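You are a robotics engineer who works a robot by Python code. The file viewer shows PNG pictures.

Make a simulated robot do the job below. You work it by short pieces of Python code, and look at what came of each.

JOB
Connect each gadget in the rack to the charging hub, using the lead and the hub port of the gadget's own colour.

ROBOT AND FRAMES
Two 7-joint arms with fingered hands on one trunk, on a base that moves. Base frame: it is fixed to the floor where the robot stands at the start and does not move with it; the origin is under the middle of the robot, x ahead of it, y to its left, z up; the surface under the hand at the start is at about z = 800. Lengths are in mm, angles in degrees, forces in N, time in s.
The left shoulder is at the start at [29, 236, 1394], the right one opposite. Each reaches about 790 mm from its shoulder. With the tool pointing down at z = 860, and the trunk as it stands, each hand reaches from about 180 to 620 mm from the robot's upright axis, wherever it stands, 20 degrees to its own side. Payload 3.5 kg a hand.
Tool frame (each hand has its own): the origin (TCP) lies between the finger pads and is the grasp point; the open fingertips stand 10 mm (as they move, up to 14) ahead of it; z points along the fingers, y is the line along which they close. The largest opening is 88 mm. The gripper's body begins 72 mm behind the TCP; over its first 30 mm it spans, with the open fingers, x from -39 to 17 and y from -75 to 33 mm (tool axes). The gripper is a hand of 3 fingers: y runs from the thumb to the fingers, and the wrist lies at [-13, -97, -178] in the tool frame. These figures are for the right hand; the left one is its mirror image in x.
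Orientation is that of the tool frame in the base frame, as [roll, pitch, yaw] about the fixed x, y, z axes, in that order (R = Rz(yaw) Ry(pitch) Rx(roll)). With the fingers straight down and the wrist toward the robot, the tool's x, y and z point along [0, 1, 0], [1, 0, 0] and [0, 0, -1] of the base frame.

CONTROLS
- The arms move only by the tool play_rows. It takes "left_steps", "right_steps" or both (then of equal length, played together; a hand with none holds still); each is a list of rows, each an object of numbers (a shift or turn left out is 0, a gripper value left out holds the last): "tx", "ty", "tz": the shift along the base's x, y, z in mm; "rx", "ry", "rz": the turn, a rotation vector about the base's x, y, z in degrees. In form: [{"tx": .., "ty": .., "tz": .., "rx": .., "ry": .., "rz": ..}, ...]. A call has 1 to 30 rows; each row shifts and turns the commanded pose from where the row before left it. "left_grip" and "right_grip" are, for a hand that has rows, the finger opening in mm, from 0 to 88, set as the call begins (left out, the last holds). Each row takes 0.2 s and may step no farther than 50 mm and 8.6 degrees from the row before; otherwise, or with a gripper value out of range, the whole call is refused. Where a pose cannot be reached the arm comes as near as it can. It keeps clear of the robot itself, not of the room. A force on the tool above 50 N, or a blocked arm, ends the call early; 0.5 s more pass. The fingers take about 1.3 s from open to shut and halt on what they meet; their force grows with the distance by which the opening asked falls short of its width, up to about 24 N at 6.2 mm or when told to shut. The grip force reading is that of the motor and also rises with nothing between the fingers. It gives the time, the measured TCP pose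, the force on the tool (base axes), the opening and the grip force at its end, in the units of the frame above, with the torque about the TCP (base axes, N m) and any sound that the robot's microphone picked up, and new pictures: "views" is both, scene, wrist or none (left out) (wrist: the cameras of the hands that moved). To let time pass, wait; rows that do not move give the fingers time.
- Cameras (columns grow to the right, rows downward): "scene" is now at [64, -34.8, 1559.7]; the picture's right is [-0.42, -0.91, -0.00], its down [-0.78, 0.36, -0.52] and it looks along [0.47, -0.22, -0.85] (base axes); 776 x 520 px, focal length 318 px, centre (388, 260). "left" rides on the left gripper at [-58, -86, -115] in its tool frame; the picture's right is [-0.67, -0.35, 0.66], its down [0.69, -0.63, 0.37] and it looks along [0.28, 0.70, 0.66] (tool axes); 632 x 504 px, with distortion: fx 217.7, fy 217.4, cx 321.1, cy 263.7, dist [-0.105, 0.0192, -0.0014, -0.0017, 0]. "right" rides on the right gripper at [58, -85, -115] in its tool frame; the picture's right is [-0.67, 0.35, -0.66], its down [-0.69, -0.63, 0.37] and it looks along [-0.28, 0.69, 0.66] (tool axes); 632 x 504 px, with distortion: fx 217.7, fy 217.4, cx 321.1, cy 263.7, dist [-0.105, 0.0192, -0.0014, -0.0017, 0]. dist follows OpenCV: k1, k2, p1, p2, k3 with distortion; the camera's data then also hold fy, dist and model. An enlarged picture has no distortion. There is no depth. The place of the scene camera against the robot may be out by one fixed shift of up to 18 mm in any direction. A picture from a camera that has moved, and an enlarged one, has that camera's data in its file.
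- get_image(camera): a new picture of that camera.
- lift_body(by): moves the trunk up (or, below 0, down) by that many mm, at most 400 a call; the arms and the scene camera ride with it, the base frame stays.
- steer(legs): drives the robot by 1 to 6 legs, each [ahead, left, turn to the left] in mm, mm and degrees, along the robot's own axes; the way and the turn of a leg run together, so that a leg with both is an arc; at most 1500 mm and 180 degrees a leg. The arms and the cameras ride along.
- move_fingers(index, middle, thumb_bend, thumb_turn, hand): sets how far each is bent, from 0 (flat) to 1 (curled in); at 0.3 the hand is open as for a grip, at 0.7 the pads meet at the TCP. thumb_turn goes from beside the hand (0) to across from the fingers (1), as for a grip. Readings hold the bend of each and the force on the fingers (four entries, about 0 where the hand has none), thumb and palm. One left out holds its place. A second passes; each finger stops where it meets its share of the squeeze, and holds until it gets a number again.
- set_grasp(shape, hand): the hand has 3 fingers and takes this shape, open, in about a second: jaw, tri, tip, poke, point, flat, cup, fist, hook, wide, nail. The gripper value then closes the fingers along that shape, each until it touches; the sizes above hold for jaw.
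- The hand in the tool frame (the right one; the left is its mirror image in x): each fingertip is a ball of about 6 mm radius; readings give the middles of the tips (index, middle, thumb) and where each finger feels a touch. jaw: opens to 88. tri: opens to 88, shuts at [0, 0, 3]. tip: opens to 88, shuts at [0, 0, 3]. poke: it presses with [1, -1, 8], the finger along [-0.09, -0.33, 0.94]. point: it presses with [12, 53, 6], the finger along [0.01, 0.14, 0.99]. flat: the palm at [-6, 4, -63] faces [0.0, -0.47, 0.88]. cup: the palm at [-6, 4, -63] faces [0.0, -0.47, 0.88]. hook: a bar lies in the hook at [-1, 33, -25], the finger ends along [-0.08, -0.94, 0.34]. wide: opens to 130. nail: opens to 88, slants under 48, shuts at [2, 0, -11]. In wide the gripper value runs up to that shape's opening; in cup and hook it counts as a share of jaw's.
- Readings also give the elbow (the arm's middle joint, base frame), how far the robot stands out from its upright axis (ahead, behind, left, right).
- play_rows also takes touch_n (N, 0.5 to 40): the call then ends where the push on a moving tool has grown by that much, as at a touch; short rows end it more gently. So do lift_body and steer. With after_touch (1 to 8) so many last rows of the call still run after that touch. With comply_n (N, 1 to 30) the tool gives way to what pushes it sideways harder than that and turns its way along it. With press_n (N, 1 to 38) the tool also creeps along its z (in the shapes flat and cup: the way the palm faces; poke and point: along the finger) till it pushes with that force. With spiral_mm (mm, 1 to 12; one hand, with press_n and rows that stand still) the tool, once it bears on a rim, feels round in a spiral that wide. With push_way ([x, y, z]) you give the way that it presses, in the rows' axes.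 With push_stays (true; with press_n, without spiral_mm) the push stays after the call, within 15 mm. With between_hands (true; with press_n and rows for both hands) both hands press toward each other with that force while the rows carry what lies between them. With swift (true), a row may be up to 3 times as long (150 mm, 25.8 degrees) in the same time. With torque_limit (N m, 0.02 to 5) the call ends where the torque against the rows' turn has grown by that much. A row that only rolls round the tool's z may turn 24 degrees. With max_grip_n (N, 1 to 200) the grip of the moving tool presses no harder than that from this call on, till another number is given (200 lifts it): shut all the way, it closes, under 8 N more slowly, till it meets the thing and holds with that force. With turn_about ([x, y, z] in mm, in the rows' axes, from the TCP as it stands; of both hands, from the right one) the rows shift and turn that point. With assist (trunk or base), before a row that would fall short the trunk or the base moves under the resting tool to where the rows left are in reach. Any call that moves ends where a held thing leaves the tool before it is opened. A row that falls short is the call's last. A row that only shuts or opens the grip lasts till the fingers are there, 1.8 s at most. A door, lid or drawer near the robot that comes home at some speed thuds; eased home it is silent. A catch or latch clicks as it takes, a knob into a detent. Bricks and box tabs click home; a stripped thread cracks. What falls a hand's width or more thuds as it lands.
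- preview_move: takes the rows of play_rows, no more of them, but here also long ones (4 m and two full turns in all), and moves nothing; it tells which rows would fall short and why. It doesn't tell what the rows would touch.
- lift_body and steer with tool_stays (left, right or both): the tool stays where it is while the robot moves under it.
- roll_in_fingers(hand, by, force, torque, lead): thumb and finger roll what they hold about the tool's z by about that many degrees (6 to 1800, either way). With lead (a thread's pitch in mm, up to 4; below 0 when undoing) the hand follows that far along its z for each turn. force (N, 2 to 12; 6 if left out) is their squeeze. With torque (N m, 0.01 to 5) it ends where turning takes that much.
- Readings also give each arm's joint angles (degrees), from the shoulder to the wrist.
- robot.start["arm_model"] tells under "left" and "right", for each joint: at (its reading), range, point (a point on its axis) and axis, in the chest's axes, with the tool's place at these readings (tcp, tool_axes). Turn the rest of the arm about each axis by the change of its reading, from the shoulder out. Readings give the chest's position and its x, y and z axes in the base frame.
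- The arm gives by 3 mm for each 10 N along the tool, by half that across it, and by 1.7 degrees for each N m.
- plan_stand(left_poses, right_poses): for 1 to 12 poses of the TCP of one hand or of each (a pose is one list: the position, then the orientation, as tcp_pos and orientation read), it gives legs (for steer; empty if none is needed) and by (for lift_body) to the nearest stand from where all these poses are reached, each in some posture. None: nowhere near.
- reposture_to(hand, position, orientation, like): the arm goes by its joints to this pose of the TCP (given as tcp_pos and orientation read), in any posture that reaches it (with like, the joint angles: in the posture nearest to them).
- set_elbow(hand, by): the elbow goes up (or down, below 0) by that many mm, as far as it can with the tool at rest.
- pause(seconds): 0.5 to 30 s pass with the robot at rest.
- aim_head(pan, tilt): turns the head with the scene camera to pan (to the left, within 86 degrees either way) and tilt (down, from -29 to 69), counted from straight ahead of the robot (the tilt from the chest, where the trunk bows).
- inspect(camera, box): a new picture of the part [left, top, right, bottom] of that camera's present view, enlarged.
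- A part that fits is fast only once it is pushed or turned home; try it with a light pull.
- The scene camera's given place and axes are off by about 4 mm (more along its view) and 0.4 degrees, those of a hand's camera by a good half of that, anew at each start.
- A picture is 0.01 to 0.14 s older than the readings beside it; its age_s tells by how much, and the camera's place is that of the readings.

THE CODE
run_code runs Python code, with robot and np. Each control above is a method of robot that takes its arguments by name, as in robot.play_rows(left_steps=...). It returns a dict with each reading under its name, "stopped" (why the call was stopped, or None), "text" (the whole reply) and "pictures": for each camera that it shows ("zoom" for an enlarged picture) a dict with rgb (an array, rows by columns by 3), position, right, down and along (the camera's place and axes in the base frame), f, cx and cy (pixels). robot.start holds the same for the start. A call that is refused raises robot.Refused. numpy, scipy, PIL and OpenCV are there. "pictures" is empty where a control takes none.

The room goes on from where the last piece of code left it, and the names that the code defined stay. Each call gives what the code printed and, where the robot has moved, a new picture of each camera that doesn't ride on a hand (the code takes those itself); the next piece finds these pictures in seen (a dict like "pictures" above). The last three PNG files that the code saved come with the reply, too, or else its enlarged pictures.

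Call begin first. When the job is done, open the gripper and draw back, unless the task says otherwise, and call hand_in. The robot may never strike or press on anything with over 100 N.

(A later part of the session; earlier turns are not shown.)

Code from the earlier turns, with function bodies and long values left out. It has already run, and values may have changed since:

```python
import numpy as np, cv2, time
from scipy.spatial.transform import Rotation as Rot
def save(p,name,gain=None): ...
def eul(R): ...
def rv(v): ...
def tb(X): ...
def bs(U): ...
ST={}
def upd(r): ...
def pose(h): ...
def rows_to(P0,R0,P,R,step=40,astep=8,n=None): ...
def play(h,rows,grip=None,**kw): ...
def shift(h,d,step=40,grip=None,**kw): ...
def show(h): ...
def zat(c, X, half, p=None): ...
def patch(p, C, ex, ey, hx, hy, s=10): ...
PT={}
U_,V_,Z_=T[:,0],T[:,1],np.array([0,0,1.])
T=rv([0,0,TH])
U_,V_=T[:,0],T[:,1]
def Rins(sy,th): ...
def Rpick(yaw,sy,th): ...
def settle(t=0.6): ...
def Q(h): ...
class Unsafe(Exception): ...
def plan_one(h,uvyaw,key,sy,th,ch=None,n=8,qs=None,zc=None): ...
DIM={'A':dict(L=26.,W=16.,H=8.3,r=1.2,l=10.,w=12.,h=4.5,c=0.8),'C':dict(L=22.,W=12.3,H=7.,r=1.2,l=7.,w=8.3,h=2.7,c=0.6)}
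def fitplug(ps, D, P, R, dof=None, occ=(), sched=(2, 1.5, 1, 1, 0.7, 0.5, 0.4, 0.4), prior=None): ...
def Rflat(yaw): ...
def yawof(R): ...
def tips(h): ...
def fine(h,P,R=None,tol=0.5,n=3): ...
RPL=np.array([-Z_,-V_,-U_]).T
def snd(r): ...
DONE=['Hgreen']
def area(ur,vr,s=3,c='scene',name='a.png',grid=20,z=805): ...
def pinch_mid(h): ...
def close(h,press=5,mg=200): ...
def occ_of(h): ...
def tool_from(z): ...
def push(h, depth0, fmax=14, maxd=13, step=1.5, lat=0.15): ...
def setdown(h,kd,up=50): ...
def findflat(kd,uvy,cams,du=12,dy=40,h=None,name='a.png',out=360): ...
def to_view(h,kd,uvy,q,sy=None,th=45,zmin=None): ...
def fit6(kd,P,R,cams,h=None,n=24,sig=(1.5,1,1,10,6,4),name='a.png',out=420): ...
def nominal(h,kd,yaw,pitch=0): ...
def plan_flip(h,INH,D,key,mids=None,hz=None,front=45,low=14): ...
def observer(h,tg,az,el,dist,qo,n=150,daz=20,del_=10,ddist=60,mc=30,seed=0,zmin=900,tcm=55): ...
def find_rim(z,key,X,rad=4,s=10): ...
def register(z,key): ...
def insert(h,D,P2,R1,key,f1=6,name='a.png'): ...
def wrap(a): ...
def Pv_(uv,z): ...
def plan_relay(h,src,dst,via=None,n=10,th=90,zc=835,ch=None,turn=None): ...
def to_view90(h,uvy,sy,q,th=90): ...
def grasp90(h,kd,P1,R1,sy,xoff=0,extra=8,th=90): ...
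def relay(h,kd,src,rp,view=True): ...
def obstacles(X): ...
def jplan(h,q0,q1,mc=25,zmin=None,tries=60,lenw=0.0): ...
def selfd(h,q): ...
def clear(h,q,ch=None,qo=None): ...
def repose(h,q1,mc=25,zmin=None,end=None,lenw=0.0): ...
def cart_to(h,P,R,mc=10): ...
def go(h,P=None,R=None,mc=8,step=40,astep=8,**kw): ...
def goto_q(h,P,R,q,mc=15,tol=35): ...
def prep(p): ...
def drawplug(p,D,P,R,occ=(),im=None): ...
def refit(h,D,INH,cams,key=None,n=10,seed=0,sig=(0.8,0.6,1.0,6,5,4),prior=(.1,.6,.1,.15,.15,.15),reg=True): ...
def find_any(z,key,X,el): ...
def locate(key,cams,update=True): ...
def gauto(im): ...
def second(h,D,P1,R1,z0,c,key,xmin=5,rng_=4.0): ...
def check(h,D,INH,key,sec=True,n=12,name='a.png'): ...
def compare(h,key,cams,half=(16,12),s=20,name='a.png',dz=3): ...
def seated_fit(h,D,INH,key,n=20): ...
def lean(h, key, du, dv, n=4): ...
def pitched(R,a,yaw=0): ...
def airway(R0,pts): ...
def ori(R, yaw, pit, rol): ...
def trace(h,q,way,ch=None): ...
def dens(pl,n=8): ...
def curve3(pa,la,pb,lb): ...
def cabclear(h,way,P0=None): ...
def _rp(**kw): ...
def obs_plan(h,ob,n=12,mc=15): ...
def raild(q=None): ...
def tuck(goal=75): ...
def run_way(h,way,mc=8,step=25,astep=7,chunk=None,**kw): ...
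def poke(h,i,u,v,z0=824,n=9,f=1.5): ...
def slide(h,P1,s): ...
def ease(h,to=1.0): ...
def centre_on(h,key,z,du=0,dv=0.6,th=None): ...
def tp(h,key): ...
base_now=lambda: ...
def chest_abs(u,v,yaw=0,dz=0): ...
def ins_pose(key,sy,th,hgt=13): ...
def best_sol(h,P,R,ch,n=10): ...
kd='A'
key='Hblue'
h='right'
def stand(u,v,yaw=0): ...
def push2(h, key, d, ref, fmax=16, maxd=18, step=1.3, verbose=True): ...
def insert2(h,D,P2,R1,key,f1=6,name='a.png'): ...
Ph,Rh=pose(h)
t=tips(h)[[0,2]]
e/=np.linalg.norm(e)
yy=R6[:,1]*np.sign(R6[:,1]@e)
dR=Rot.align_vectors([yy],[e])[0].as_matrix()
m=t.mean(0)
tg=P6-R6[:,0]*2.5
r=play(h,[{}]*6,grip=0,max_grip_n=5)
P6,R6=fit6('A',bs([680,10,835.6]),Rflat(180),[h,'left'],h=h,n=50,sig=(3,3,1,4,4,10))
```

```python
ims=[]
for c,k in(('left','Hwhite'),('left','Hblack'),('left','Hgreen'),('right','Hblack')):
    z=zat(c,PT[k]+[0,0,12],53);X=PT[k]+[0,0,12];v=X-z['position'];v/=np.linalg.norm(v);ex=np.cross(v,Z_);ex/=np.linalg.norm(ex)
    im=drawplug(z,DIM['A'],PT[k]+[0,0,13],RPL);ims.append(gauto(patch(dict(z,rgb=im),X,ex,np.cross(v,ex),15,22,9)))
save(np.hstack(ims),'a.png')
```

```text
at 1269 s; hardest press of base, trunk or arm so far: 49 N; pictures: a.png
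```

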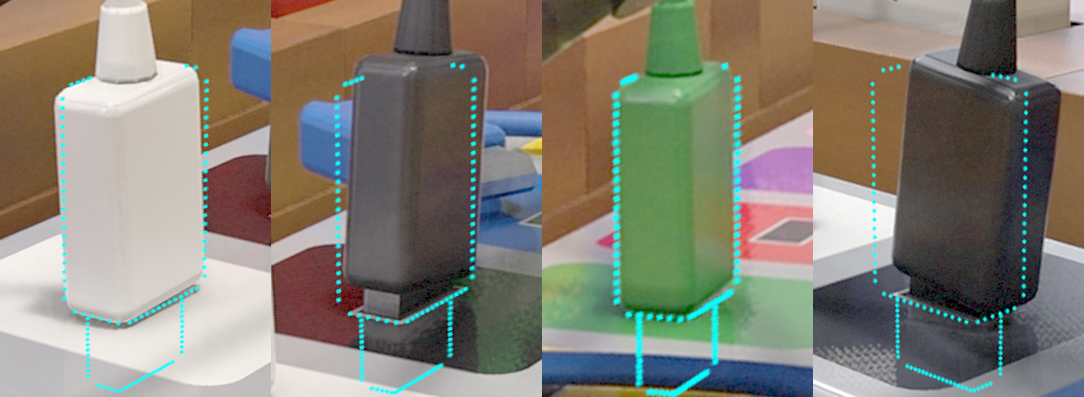

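```python
def fit_in(h,kd,key,cams,P0,R0,n=14,sig=(1,.7,.7,4,4,4),name=None):
    D=DIM[kd];zs=[];oc=occ_of(h);rg=np.random.default_rng(0);best=[]
    for c in cams:
        z=zat(c,PT[key]+[0,0,12],65 if c=='scene' else 53);z['zmin']=PT[key][2]+0.8;zs.append(z)
    for i in range(n):
        dd=rg.normal(0,1,6)*sig*(i>0);P1,R1,s=fitplug(zs,D,P0+R0@dd[:3],R0@rv(dd[3:]),occ=oc,prior=(.1,.2,.2,.1,.05,.05),sched=(1.5,1,1,.7,.5,.4,.4));best.append((s,P1,R1))
    best.sort(key=lambda x:-x[0]);s,P1,R1=best[0];up=-tb(R1[:,0]);tip=P1+R1[:,0]*(D['L']/2+D['l'])-PT[key]
    print('in port: score %.2f lean u %.1f v %.1f twist %.1f'%(s,np.degrees(up[0]),np.degrees(up[1]),eul(RPL.T@R1)[0]),'tip',tb(tip).round(1))
    if name:
        ims=[]
        for z in zs:
            X=PT[key]+[0,0,14];v=X-z['position'];v/=np.linalg.norm(v);ex=np.cross(v,Z_);ex/=np.linalg.norm(ex)
            ims.append(gauto(patch(dict(z,rgb=drawplug(z,D,P1,R1,oc)),X,ex,np.cross(v,ex),20,22,10)))
        save(np.hstack(ims),name)
    return P1,R1
k2='Hblack';Pk,Rk=fit_in(h,'A',k2,[h,'left'],PT[k2]+bs([0,-2,15.5]),rv(U_*7)@RPL,n=20,name='b.png')
DONE.remove('Hblack')
play(h,[{}]*3,grip=24);Ph,Rh=pose(h);Rn=Rins(1,45);tg=Pk-Rk[:,0]*3;mid=pinch_mid(h);Pn=tg-Rn@mid
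run_way(h,[(Ph+bs([-25,0,0]),Rn),(Pn+bs([-32,0,14]),Rn),(Pn,Rn)],step=5,mc=-5,touch_n=4);settle(.5);print(tp(h,k2))
Pk,Rk=fit_in(h,'A',k2,[h,'left'],Pk,Rk,name='a.png');print((tips(h)[[0,2]]-Pk)@Rk)
```

```text
in port: score 0.82 lean u 0.5 v -7.1 twist 0.3 tip [ 0.5 -0.4 -7.3]
[[2.4, 14.3, 17.5], [1.9, -22.3, 18.1]]
in port: score 0.79 lean u -0.8 v -7.7 twist -1.7 tip [ 0.2  1.1 -8.7]
[[ -2.11 -16.48  -3.05]
 [ -7.59  19.69  -1.58]]
at 1276 s; hardest press of base, trunk or arm so far: 49 N; pictures: scene, b.png, a.png
```

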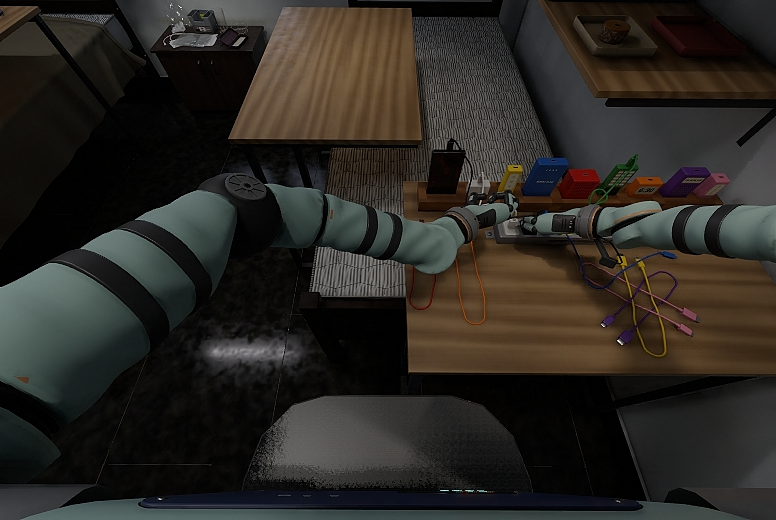

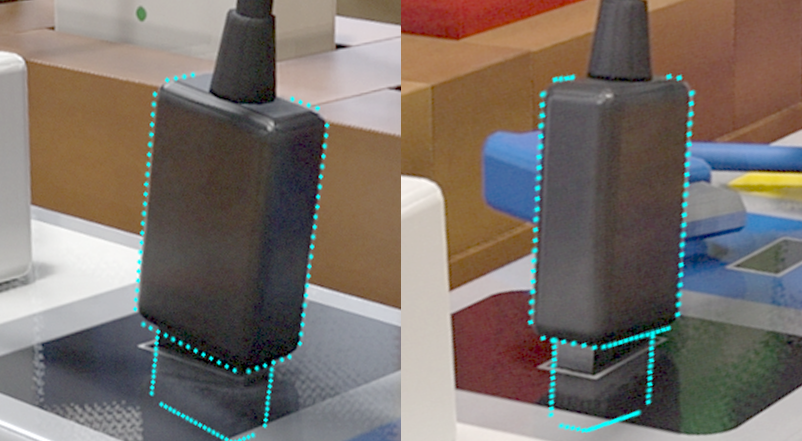

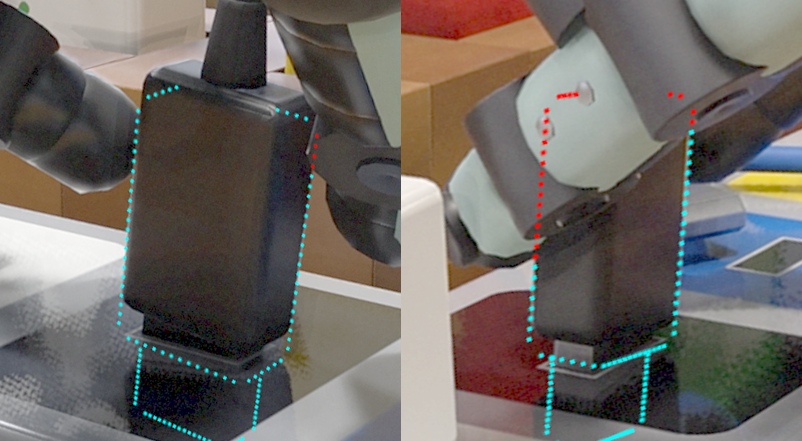

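```python
shift(h,bs([-1.8,1.5,0]),step=1);r=play(h,[{}]*6,grip=0,max_grip_n=200);print(tp(h,k2),r[h+'_finger forces'],tb(r[h+'_mean force']),snd(r))
r=lean(h,k2,0,-7*-1);print(tp(h,k2))
Pk,Rk=fit_in(h,'A',k2,[h,'left'],PT[k2]+[0,0,14.5],RPL,name='b.png')
d2,sn=push(h,0,fmax=11,maxd=8,step=1.0,lat=0);print(tp(h,k2))
Pk,Rk=fit_in(h,'A',k2,[h,'left'],PT[k2]+[0,0,13.5],RPL,name='a.png')
```

```text
[[2.0, 9.5, 18.1], [-0.2, -14.6, 18.4]] [24.6, 0.0, 0.0, 0.1, 23.6, 0.1] [0.04 0.65 0.1 ] []
lean [0.   2.11 0.2 ] []
[[1.8, 10.0, 16.8], [-0.4, -13.9, 19.9]]
in port: score 0.82 lean u 0.3 v -1.2 twist 0.2 tip [-0.3  0.7 -8.7]
-1.0:[0.4, 1.6, 3.6] -2.0:[0.3, 1.8, 4.2] -3.0:[-0.4, 2.0, 6.5] -4.0:[-0.4, 2.8, 7.3] -5.0:[0.2, 2.5, 7.6] -6.0:[-0.7, 3.4, 7.8] -7.0:[-0.6, 1.9, 10.1] -8.0:[-1.7, 2.7, 10.0] [] w 6.1 26.7
[[-0.1, 12.4, 12.1], [-0.8, -11.1, 16.6]]
in port: score 0.87 lean u 0.1 v 3.7 twist -2.1 tip [-1.2  0.1 -9.2]
at 1288 s; hardest press of base, trunk or arm so far: 49 N; pictures: scene, b.png, a.png
```

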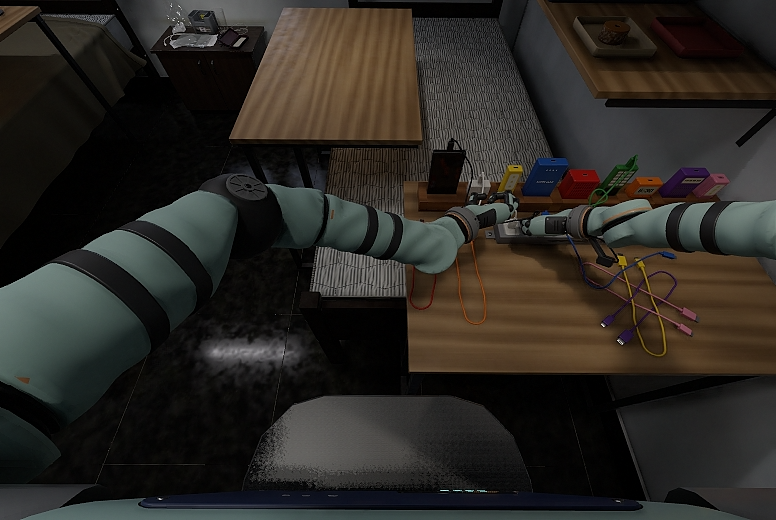

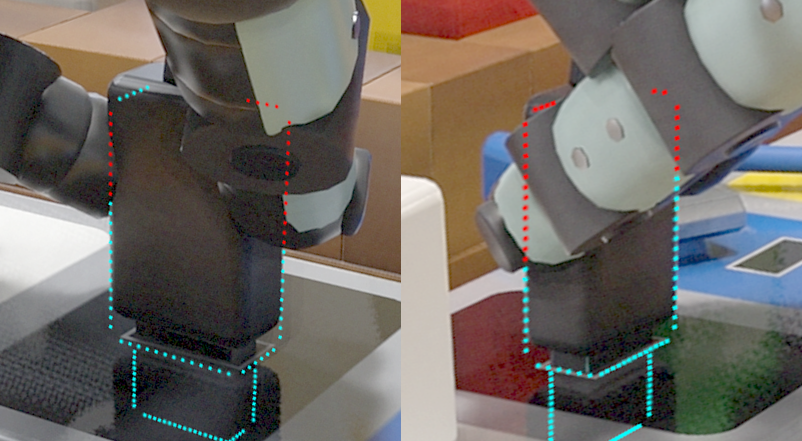

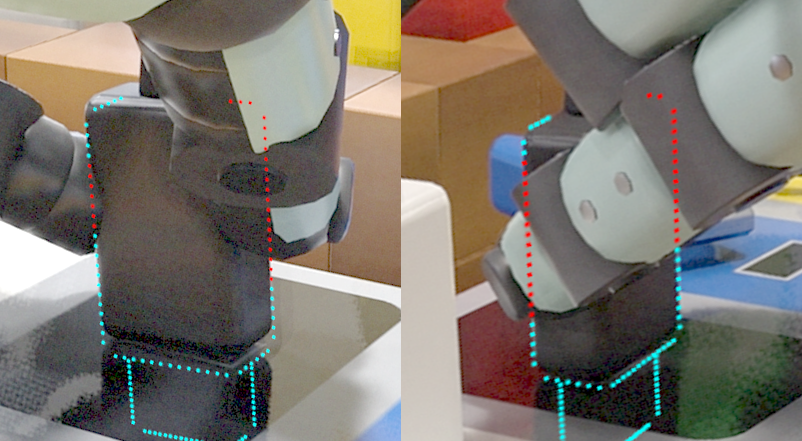

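```python
r=lean(h,k2,0,-7,n=5);print(tp(h,k2))
d2,sn=push(h,d2,fmax=15,maxd=-d2+4,step=1.0,lat=0);print(tp(h,k2))
compare(h,k2,[h,'left'],half=(17,17),s=14,dz=11)
```

```text
lean [-0.53  3.31  8.18] []
[[-1.3, 10.6, 13.0], [-2.1, -12.4, 15.9]]
-9.0:[-1.0, 2.3, 9.8] -10.0:[-1.0, 1.8, 12.0] -11.0:[-2.1, 1.5, 14.6] -12.0:[-1.9, 0.4, 15.2] [] w 5.4 26.4
[[-1.0, 10.3, 12.1], [-0.2, -12.9, 14.5]]
right right is [ 0.56 -0.83  0.  ] view [ 0.8   0.53 -0.28]
left right is [-0.86 -0.51  0.  ] view [ 0.49 -0.82 -0.28]
at 1293 s; hardest press of base, trunk or arm so far: 49 N; pictures: scene, a.png
```

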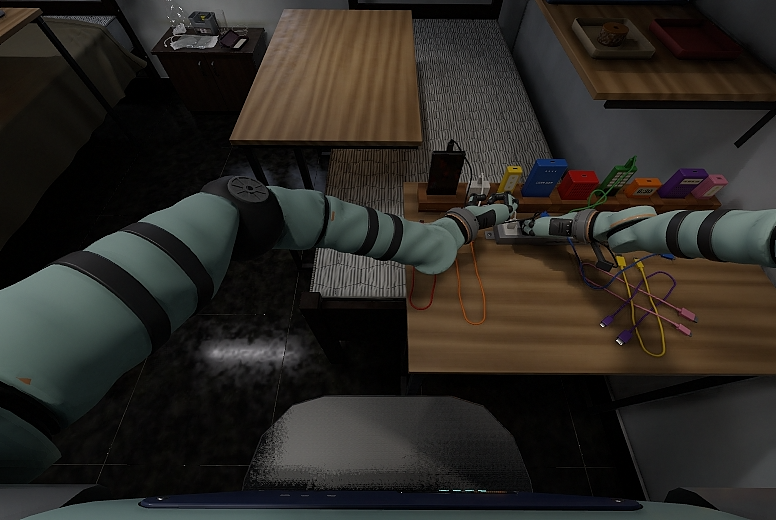

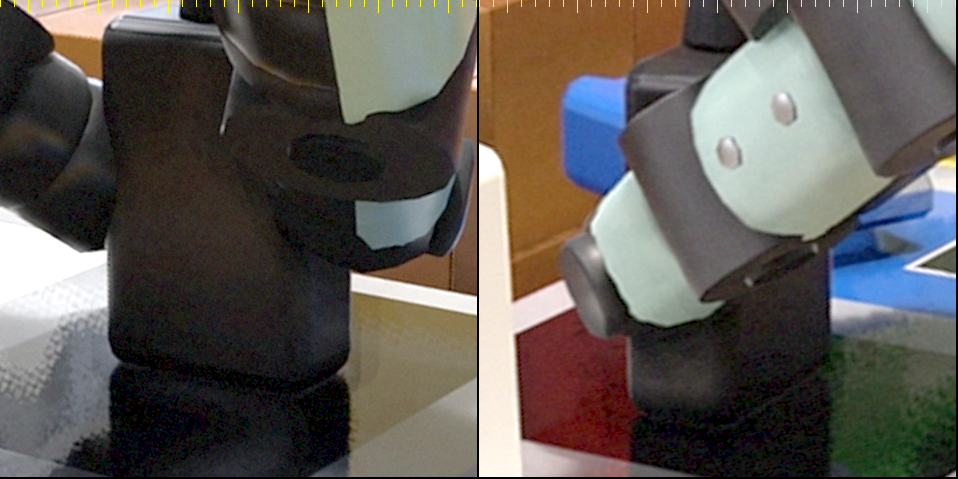

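```python
ease(h,-2.5);compare(h,k2,[h,'left'],half=(17,17),s=14,dz=11,name='b.png');print(tp(h,k2))
d2,sn=push(h,0,fmax=7,maxd=9,step=1.3,lat=0);ease(h,0.5)
play(h,[{}]*3,grip=23);shift(h,bs([-25,0,18]),step=5);settle(.5);DONE.append(k2)
Pk,Rk=fit_in(h,'A',k2,[h,'left'],PT[k2]+[0,0,13.5],RPL,name='a.png')
```

```text
eased -2.9
right right is [ 0.56 -0.83  0.  ] view [ 0.78  0.54 -0.31]
left right is [-0.86 -0.51  0.  ] view [ 0.49 -0.83 -0.28]
[[0.3, 10.5, 17.5], [0.1, -12.5, 17.6]]
-1.3:[0.5, 0.4, -0.1] -2.6:[0.5, 0.7, 0.0] -3.9:[-0.1, 0.9, 1.5] -5.2:[-0.2, 1.1, 3.6] -6.5:[-0.2, 1.6, 4.6] -7.8:[-0.6, 2.2, 6.2] -9.1:[-1.2, 3.3, 8.3] [] w 2.8 26.2
eased 0.6
in port: score 0.96 lean u -0.0 v -0.0 twist -0.0 tip [-0.3 -0.4 -9.2]
at 1314 s; hardest press of base, trunk or arm so far: 49 N; pictures: scene, b.png, a.png
```

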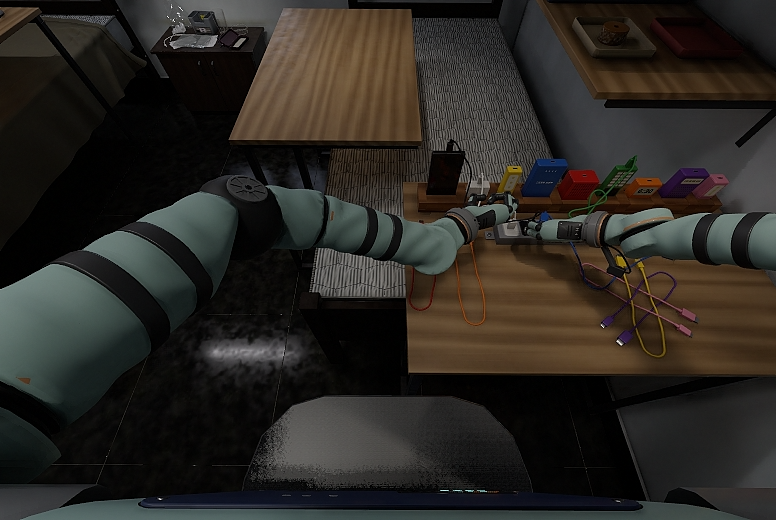

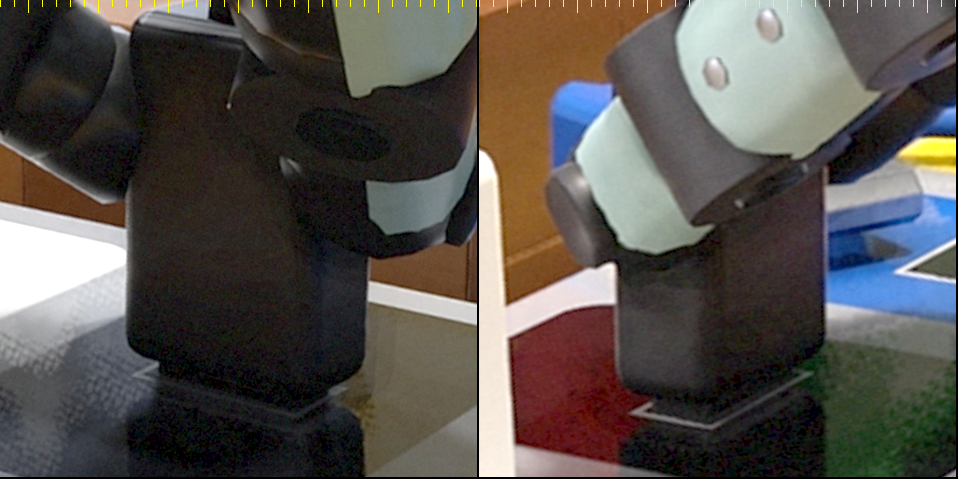

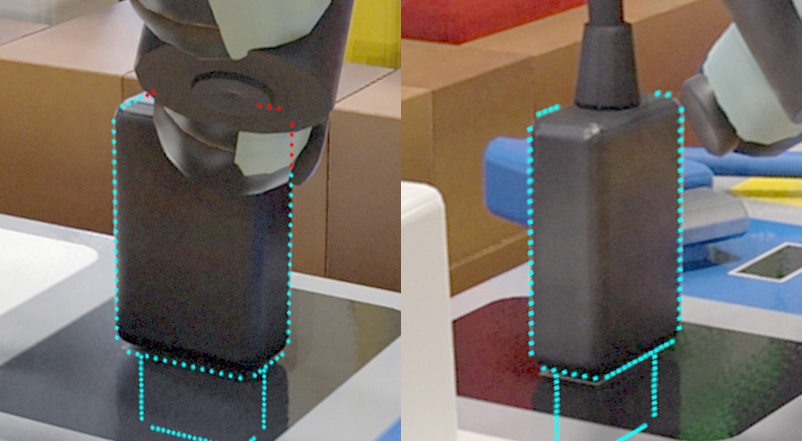

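```python
Ph,Rh=pose(h);Rv=Rpick(158,-1,90);way=[(Ph+bs([-45,-10,20]),Rh),(bs([590,10,930]),Rh),(bs([620,5,935]),Rv),(bs([678,10,935]),Rv),(bs([678,10,875]),Rv)]
trace(h,Q(h),way+[(bs([678,10,838]),Rv)]);print(cabclear(h,way))
run_way(h,way[:4],step=15,astep=6,mc=-3);settle(.5)
P6,R6=fit6('A',P6,R6,[h,'left'],h=h,n=20,sig=(2,2,1,4,4,6));save(zat(h,P6,80),'b.png')
```

```text
[584.  43. 888.] True (68, 'knuckle-other knuckle') 47 [ 58.  79. -99.  94.  28.  20. -22.]
[590.  10. 930.] True (77, 'knuckle-other knuckle') 40 [  69.   84. -107.   94.   21.   27.  -14.]
[620.   5. 935.] True (35, 'cam-forearm') 3 [  94.   59. -144.   64.    3.   56.   51.]
[678.  10. 935.] True (23, 'cam-forearm') 4 [  85.   47. -142.   37.    0.   72.   53.]
[678.  10. 875.] False (22, 'cam-forearm') 0 [  70.   37. -140.   11.   -0.   82.   50.]
[(28, 'black', 'knuckle'), (72, 'black', 'knuckle'), (80, 'black', 'knuckle'), (68, 'green', 'thumb'), (18, 'green', 'thumb')]
fit6 [684.41   9.14 835.83] [  3.8  -2.4 156.9] [0.66 0.66 0.64]
at 1320 s; hardest press of base, trunk or arm so far: 49 N; pictures: scene, a.png, b.png
```

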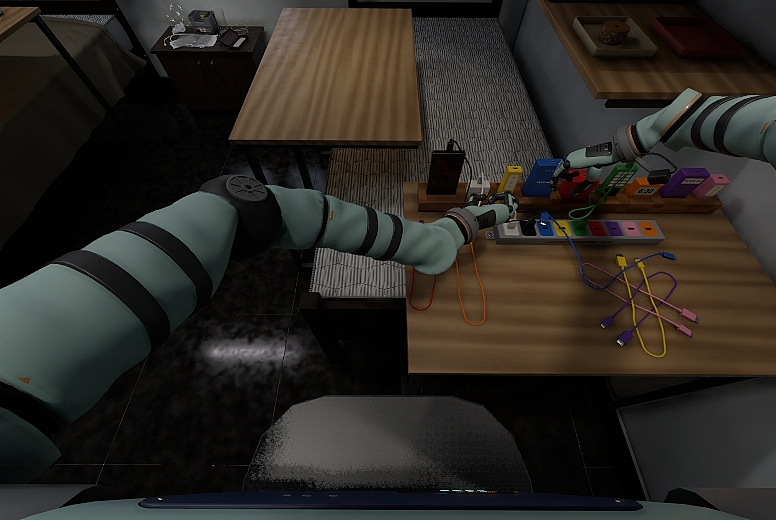

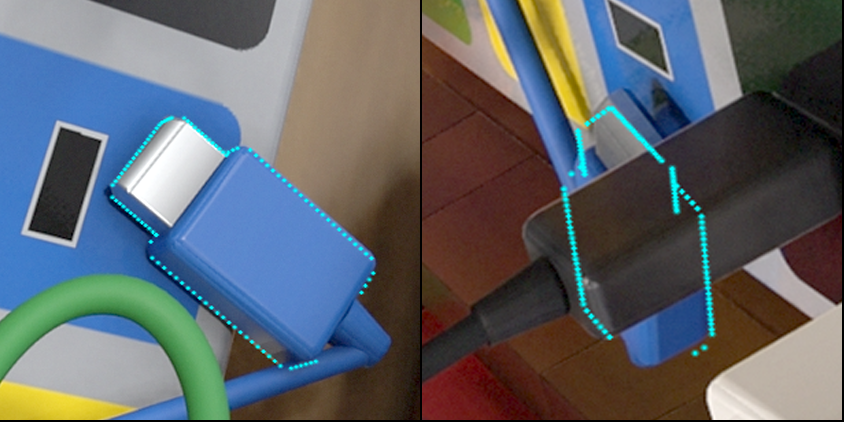

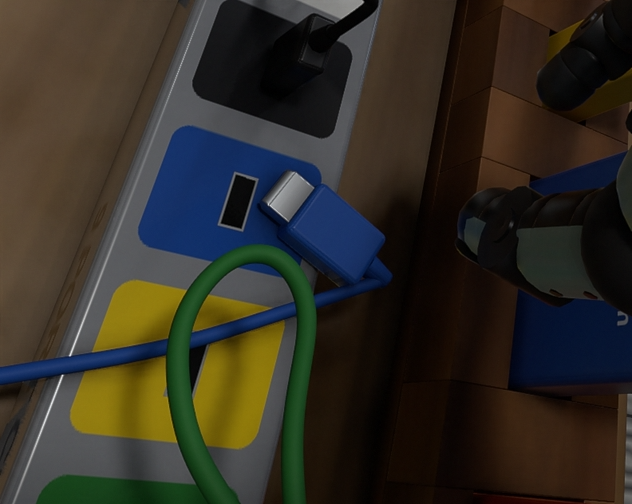

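```python
r=upd(robot.steer(legs=[[25,-70,0]],tool_stays='both'));print(r['stopped'],base_now());show(h);show('left')
Rv=Rpick(yawof(R6),-1,90);tg=P6+R6[:,0]*4.5;Pn=tg-Rv@pinch_mid(h)
trace(h,Q(h),[(Pn+[0,0,30],Rv),(Pn,Rv)]);print(cabclear(h,[(Pn+[0,0,30],Rv),(Pn,Rv)]))
```

```text
None [123.94 305.63]
right tb [677.34   9.82 933.7 ] z [ 0.01 -0.   -1.  ] y [ 0.37  0.93 -0.  ] F [-0.5, 0.3, 0.1] w 25.2 ff [0.1, 0.1, 0.0, 0.0, 0.0, 0.0] q [  90.   57. -126.   66.  -15.   47.   72.] elb [ 413.  -98. 1283.]
left tb [637.29 176.35 963.1 ] z [ 0.95 -0.22 -0.22] y [-0.17 -0.96  0.22] F [0.3, -0.2, -0.5] w 20.4 ff [0.0, 0.1, 0.0, 0.0, 0.0, 0.0] q [  76.   18. -105.   84.  118.   57. -133.] elb [ 454.  544. 1157.]
[681.  11. 869.] True (34, 'knuckle-Gblue') 23 [  79.   49. -122.   53.  -12.   48.   67.]
[681.  11. 839.] True (33, 'knuckle-plugHblack') 27 [  74.   45. -120.   46.  -12.   50.   64.]
[(14, 'green', 'thumb'), (-4, 'green', 'thumb')]
at 1322 s; hardest press of base, trunk or arm so far: 49 N; pictures: scene
```

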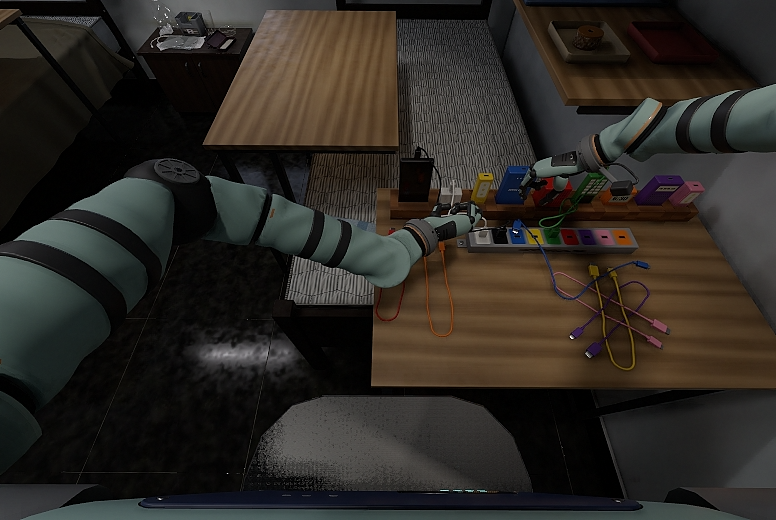

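```python
go(h,Pn+[0,0,30],Rv,step=10,mc=0);settle(.5)
P6,R6=fit6('A',P6,R6,[h,'left'],h=h,n=16,sig=(1.5,1.5,1,3,3,5),name='b.png')
Rv=Rpick(yawof(R6),-1,90);Pn=P6+R6[:,0]*3.5-Rv@pinch_mid(h);fine(h,Pn+[0,0,13],Rv,tol=.7)
r=play(h,[dict(tz=-1.5)]*9,touch_n=2);r=play(h,[{}]*3,press_n=4,push_way=[0,0,-1]);print((tips(h)[[0,2]]-P6)@R6,r[h+'_finger forces']);save(zat(h,P6,60),'a.png')
```

```text
fit6 [684.38   9.35 836.5 ] [  5.5  -0.4 157.4] [0.65 0.64 0.62]
STOP stopped in row 9 (right hand): the force on the tool changed by as much as was asked; the commanded pose now lies on the row's line, as far along as the tool got
[[  3.33 -19.65   1.94]
 [  4.07  17.07   0.56]] [0.0, 0.0, 0.1, 0.0, 4.3, 0.0]
at 1330 s; hardest press of base, trunk or arm so far: 49 N; pictures: scene, b.png, a.png
```

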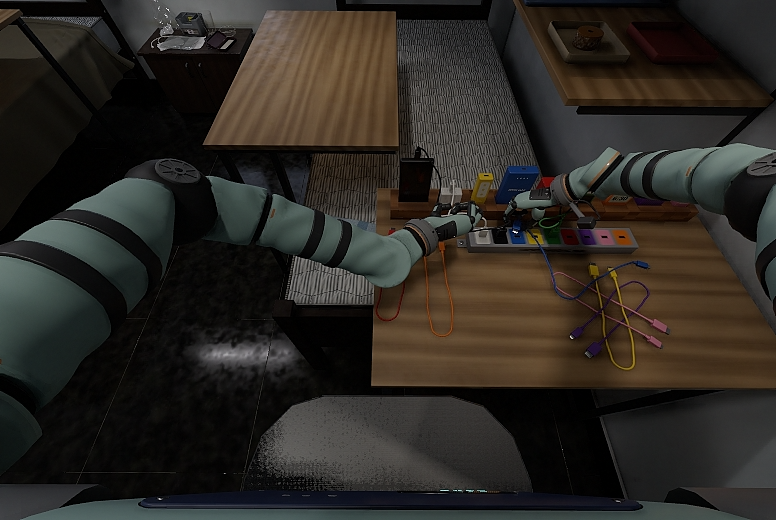

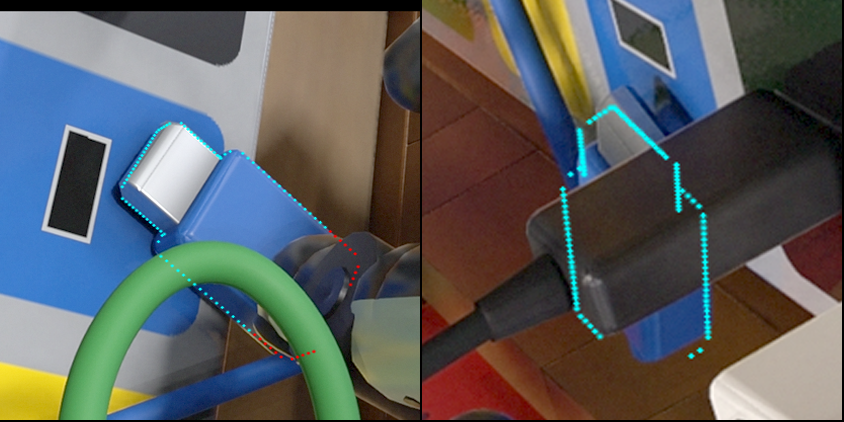

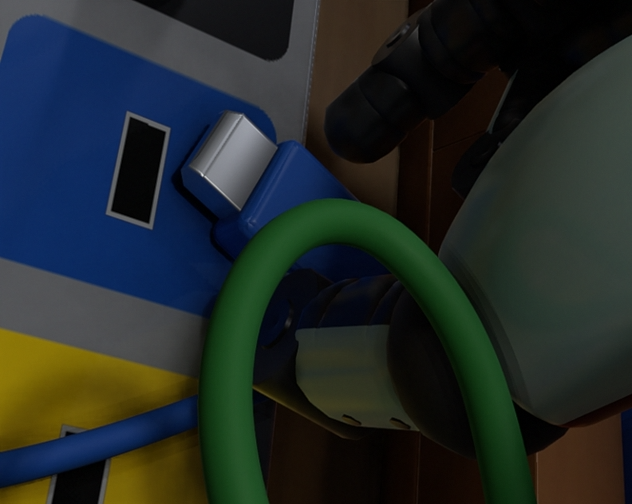

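```python
close(h,3,12);play(h,[dict(tz=3)]*6,max_grip_n=200);print(ST[h+'_width'],ST[h+'_finger forces'])
Ph,Rh=pose(h);run_way(h,[(Ph+bs([0,5,70]),Rh),(Ph+bs([-110,25,70]),Rh)],step=8,mc=0);print(ST[h+'_width'],ST[h+'_finger forces'])
Pl,Rl=pose('left');go('left',Pl+bs([-30,170,50]),Rl)
save(zat('scene',bs([620,-20,860]),75),'a.png')
Ph,Rh=pose(h);y0=yawof(R6)
for yf in(15,0):
    way=[(bs([570,40,900]),rv(Z_*(yf-y0)*f)@Rh) for f in(.33,.66,1)]+[(bs([578,50,835]),rv(Z_*(yf-y0))@Rh)];trace(h,Q(h),way)
```

```text
closed [687.31  21.96 836.54 679.05   0.06 837.86] 12.2 [14.6, 0.1, 0.0, 0.0, 11.6, 0.0]
10.1 [23.7, 0.0, 0.0, 0.0, 23.7, 0.0]
10.0 [22.7, 0.0, 0.0, 0.0, 22.7, 0.0]
[570.  40. 900.] True (93, 'knuckle-plugHblack') 13 [  93.   68. -132.  113.   15.  -28.  115.]
[570.  40. 900.] True (93, 'knuckle-plugHblack') 16 [  91.   59. -125.  116.   53.  -71.  151.]
[570.  40. 900.] False (100, 'knuckle-plugHblack') 0 [  26.   26.  -26.  102.   68. -161.  169.]
[570.  40. 900.] True (93, 'knuckle-plugHblack') 13 [  93.   67. -132.  114.   18.  -33.  119.]
[570.  40. 900.] True (93, 'knuckle-plugHblack') 13 [  91.   56. -124.  115.   62.  -77.  159.]
[570.  40. 900.] False (102, 'knuckle-plugHblack') 0 [  27.   28.  -28.  103.   71. -161.  169.]
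at 1341 s; hardest press of base, trunk or arm so far: 49 N; pictures: scene, a.png
```

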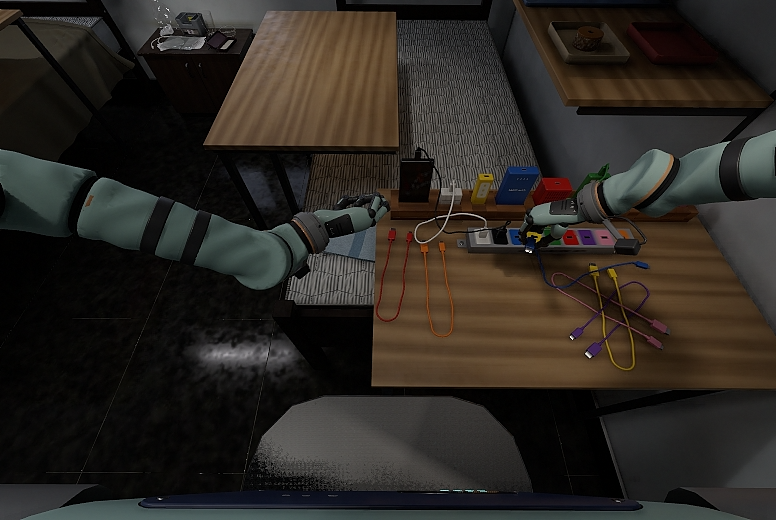

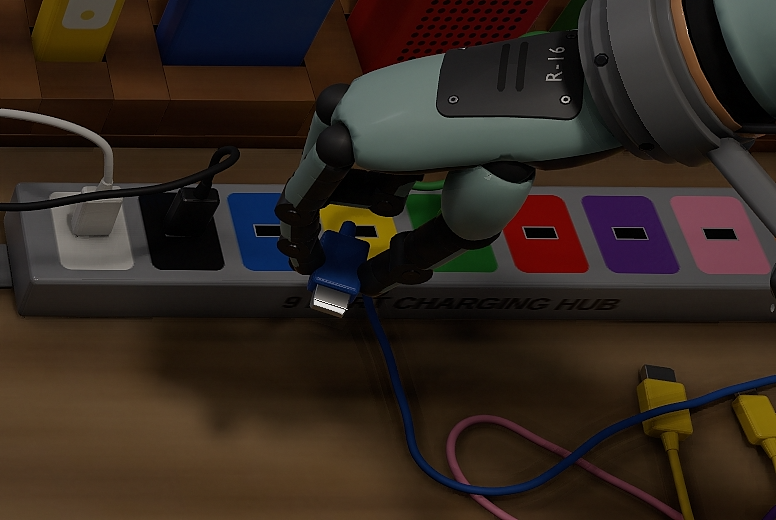

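```python
Rh0=Rh.copy();go(h,bs([580,40,900]),rv(Z_*-70)@Rh0,step=15,astep=6);show(h)
for i in range(4):
    e=ST['right_elbow'][2]
    if e<1030: break
    r=upd(robot.set_elbow(hand='right',by=-min(120,e-1000)));print(r['stopped'],Q(h).round(),tb(ST['right_elbow']).round())
yf=12;way=[(bs([575,50,900]),rv(Z_*-110)@Rh0),(bs([575,50,900]),rv(Z_*(yf-y0))@Rh0),(bs([578,50,835]),rv(Z_*(yf-y0))@Rh0)];trace(h,Q(h),way)
```

```text
right tb [579.24  40.31 901.  ] z [-0.01  0.   -1.  ] y [ 1.   -0.04 -0.01] F [1.3, -1.5, 0.1] w 10.0 ff [21.7, 0.0, 0.0, 0.0, 21.7, 0.0] q [  88.   67. -122.  116.   36.  -52.  126.] elb [ 387. -140. 1293.]
None [ 45.  69. -66. 116.  49. -69.  95.] [ 313. -183. 1174.]
None [ 19.  50. -29. 114.  51. -86.  73.] [ 257. -145. 1060.]
None [ 13.  33. -13. 114.  48. -95.  58.] [230. -86. 997.]
[575.  50. 900.] True (53, 'cam-forearm') 30 [  16.   12.  -11.  111.   27. -124.   95.]
[575.  50. 900.] True (25, 'elbow-trunk') 17 [  23.   -6.    0.   99.    9. -139.  122.]
[578.  50. 835.] True (32, 'elbow-trunk') 19 [  20.   -1.   -5.   89.    9. -128.  125.]
at 1348 s; hardest press of base, trunk or arm so far: 49 N; pictures: scene
```

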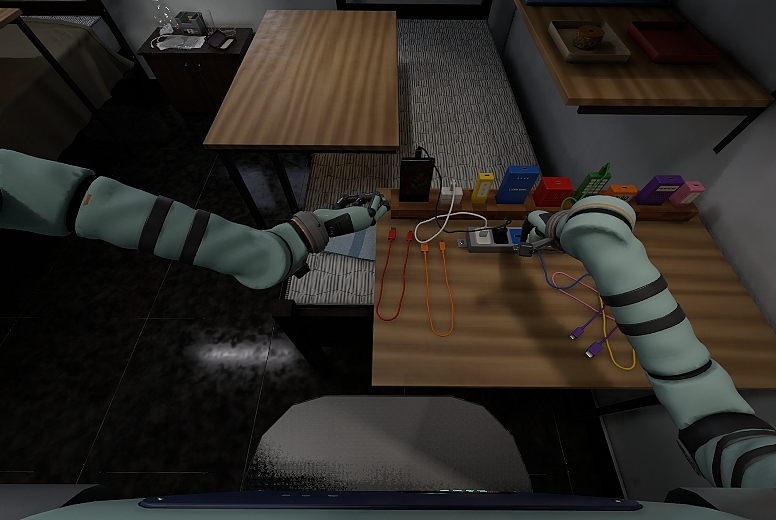

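```python
run_way(h,way,step=12,astep=6,mc=3);setdown(h,'A',up=70);settle(.6)
upd(robot.set_grasp(shape='nail',hand='right'));play(h,[{}]*4,grip=24)
Pb,Rb=findflat('A',(574,49,12),[h],du=10,dy=30,h=h,name='b.png');pl=(*tb(Pb)[:2],yawof(Rb));save(zat(h,Pb,120),'a.png')
for st in((124,305,0),(90,240,0),(90,300,0)):
    print(st);o=plan_one(h,pl,key,-1,45,chest_abs(*st),n=20);o=[x for x in o if abs(x[2][2])<100];o.sort(key=lambda x:-min(x[5][0],2*x[6],x[4][0]+15))
    for x in o[:2]: print(x[1],x[2],x[3],x[4:])
```

```text
STOP stopped in row 8 (right hand): the force on the tool changed by as much as was asked; the commanded pose now lies on the row's line, as far along as the tool got
STOP stopped in row 2 (right hand): the held thing left the tool; the commanded pose is now the measured one
found A [579.56  54.49] -15.4 [0.36 0.36 0.33]
(124, 305, 0)
True [ 17.  16. -35.  98.  95. 135. -82.] [  66.   63. -110.   80.   47.   25.  -36.] ((26.188484823492786, 'knuckle-table'), (26.422358573977725, 'knuckle-plugHblack'), 19)
False [  62.   39.  -96.   99.   84. -139. -100.] [  21.   48.  -28.   79.  108.  -42. -106.] ((26.185867285725635, 'knuckle-table'), (18.660959535816986, 'cam-forearm'), 17)
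(90, 240, 0)
True [ 28.  10. -40.  85.  94. 140. -79.] [  44.   53.  -65.   76.  124.  -18. -113.] ((26.19376101899752, 'knuckle-table'), (26.441990125339615, 'knuckle-plugHblack'), 12)
True [ 37.  18. -54.  85. 103. 152. -75.] [  42.   52.  -62.   76.  120.  -20. -109.] ((26.194151891610886, 'knuckle-table'), (26.445169226255445, 'knuckle-plugHblack'), 3)
(90, 300, 0)
True [ 26.  20. -41.  91. 104. 137. -76.] [  70.   57. -116.   71.   45.   29.  -30.] ((26.191150311643923, 'knuckle-table'), (26.426690990142866, 'knuckle-plugHblack'), 14)
True [ 15.  -4. -13.  90.  90. 108. -80.] [  34.   51.  -46.   71.  125.  -34. -117.] ((8.376090828566817, 'elbow-trunk'), (21.36536173600271, 'elbow-trunk'), 17)
at 1364 s; hardest press of base, trunk or arm so far: 49 N; pictures: scene, b.png, a.png
```

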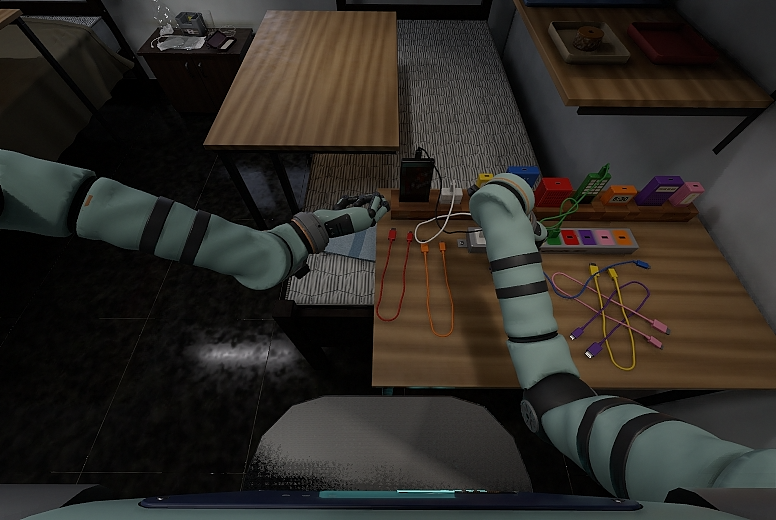

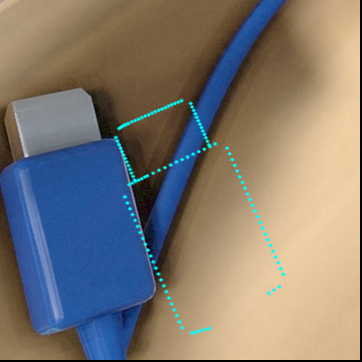

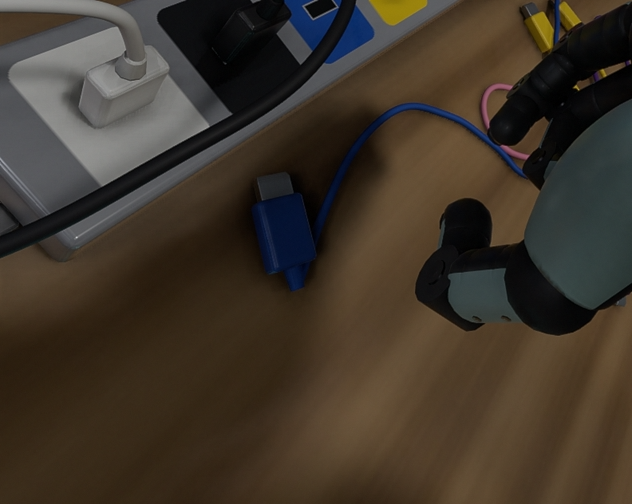

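```python
Pb,Rb=findflat('A',(587,68,-25),[h],du=10,dy=30,h=h,name='b.png');area((500,640),(-60,120),s=5,c=h,z=803)
```

```text
found A [593.69  70.11] -25.9 [0.98 0.98 0.98]
at 1364 s; hardest press of base, trunk or arm so far: 49 N; pictures: b.png, a.png
```

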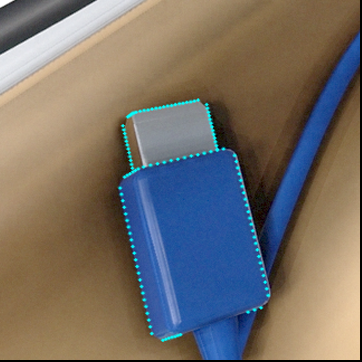

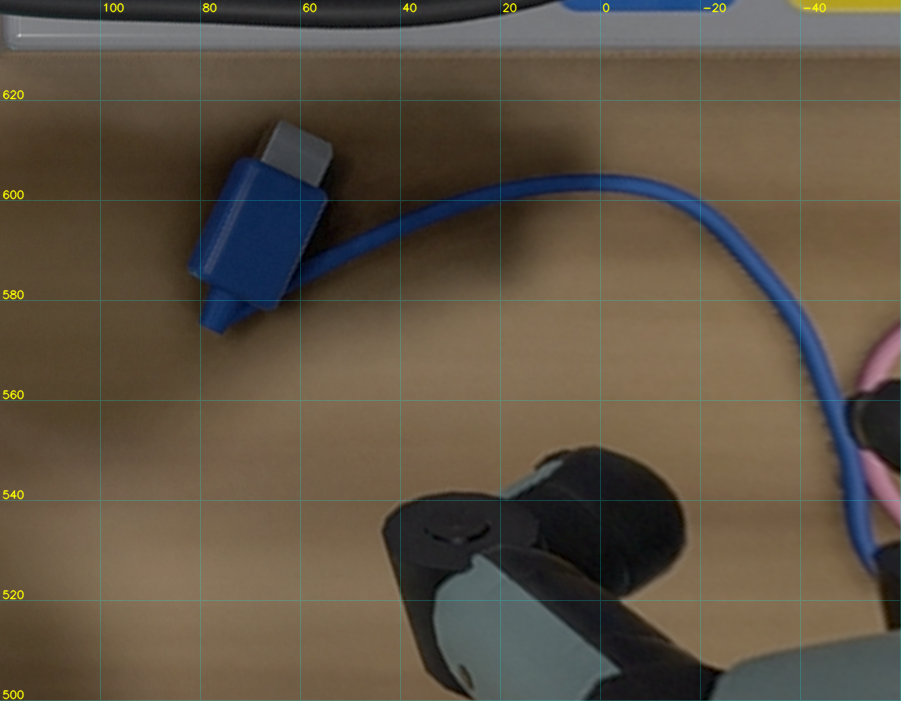

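```python
play(h,[{}]*5,grip=3);Rv=Rpick(0,-1,90);mid=Rv@pinch_mid(h)
go(h,bs([616,8,860])-mid,Rv,step=15,mc=0);go(h,bs([616,8,820])-mid,Rv,step=8,mc=-10,touch_n=3)
r=play(h,[dict(tz=-1.5)]*9,touch_n=2);shift(h,[0,0,1.5]);print((tips(h)@T)[[0,2]])
r=shift(h,bs([-105,12,0]),step=7,touch_n=4);shift(h,[0,0,60],step=10);settle(.6);play(h,[{}]*3,grip=24)
area((480,640),(-80,120),s=4.5,c=h,z=803)
```

```text
[[616.07  -0.39 807.52]
 [615.35  16.22 808.77]]
at 1380 s; hardest press of base, trunk or arm so far: 49 N; pictures: scene, a.png
```

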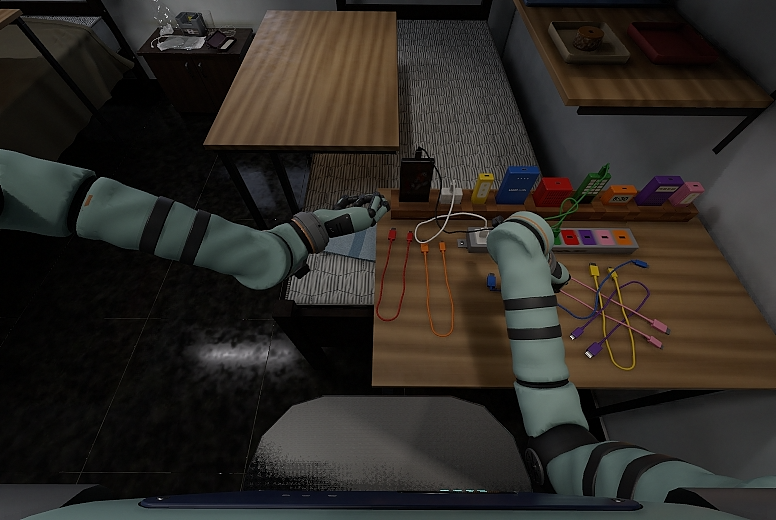

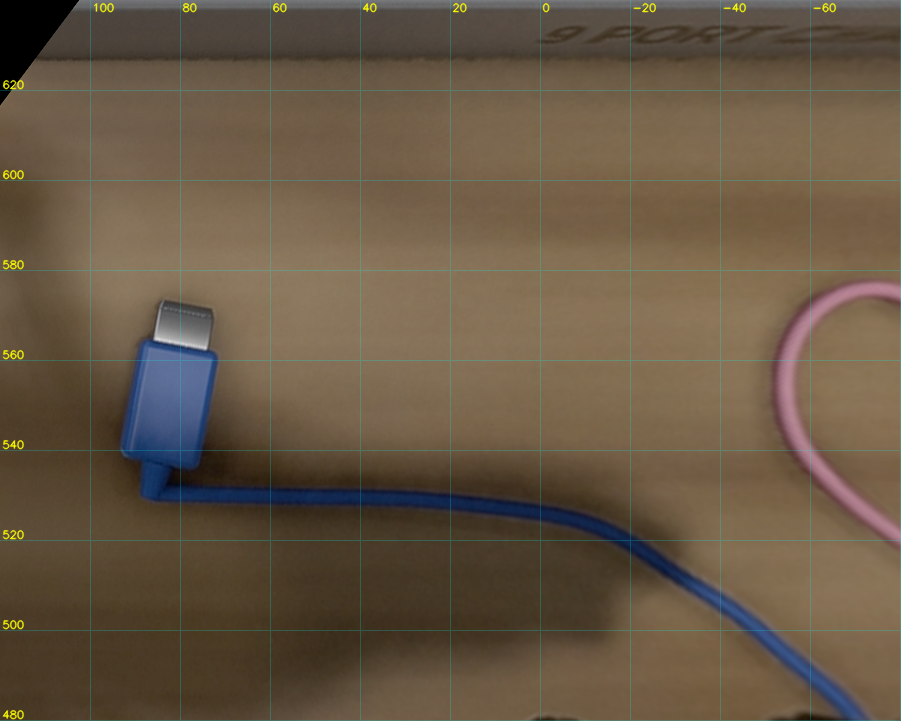

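```python
pl=(550,82,-9);go(h,pose(h)[0]+[0,0,80]);stand(85,340,0)
o=plan_one(h,pl,key,-1,45,None,n=24);o=[x for x in o if abs(x[2][2])<100 and x[1]];o.sort(key=lambda x:-min(x[5][0],2*x[6],x[4][0]+15))
for x in o[:2]: print(x[1],x[2],x[3],x[4:])
def view_at(h,kd,pl,q):
    for k in range(3):
        try: to_view(h,kd,pl,q,zmin=900);break
        except Unsafe as e:
            print('again',e)
            if str(e)!='posture': raise
    return findflat(kd,pl,[h],du=5,dy=12,h=h,name='b.png')
P1,R1=view_at(h,kd,pl,o[0][2]);show(h)
```

```text
Traceback (most recent call last):
  File "code250", line 1, in <module>
    pl=(550,82,-9);go(h,pose(h)[0]+[0,0,80]);stand(85,340,0)
                   ~~^^^^^^^^^^^^^^^^^^^^^^^
  File "code116", line 23, in go
    P0,R0=pose(h);return run_way(h,[(P0 if P is None else np.array(P,float),R0 if R is None else R)],mc,step,astep,**kw)
                         ~~~~~~~^^^^^^^^^^^^^^^^^^^^^^^^^^^^^^^^^^^^^^^^^^^^^^^^^^^^^^^^^^^^^^^^^^^^^^^^^^^^^^^^^^^^^^^^
  File "code184", line 15, in run_way
    if not ok or w[0]<mc: raise Unsafe(str((ok,w,q.round())))
                          ^^^^^^^^^^^^^^^^^^^^^^^^^^^^^^^^^^^
Unsafe: (True, (0.3225882959169013, 'elbow-trunk'), array([  18.,   -9.,    4.,  114.,   16., -160.,  134.]))
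at 1380 s; hardest press of base, trunk or arm so far: 49 N; pictures: none, as the robot has not moved
```

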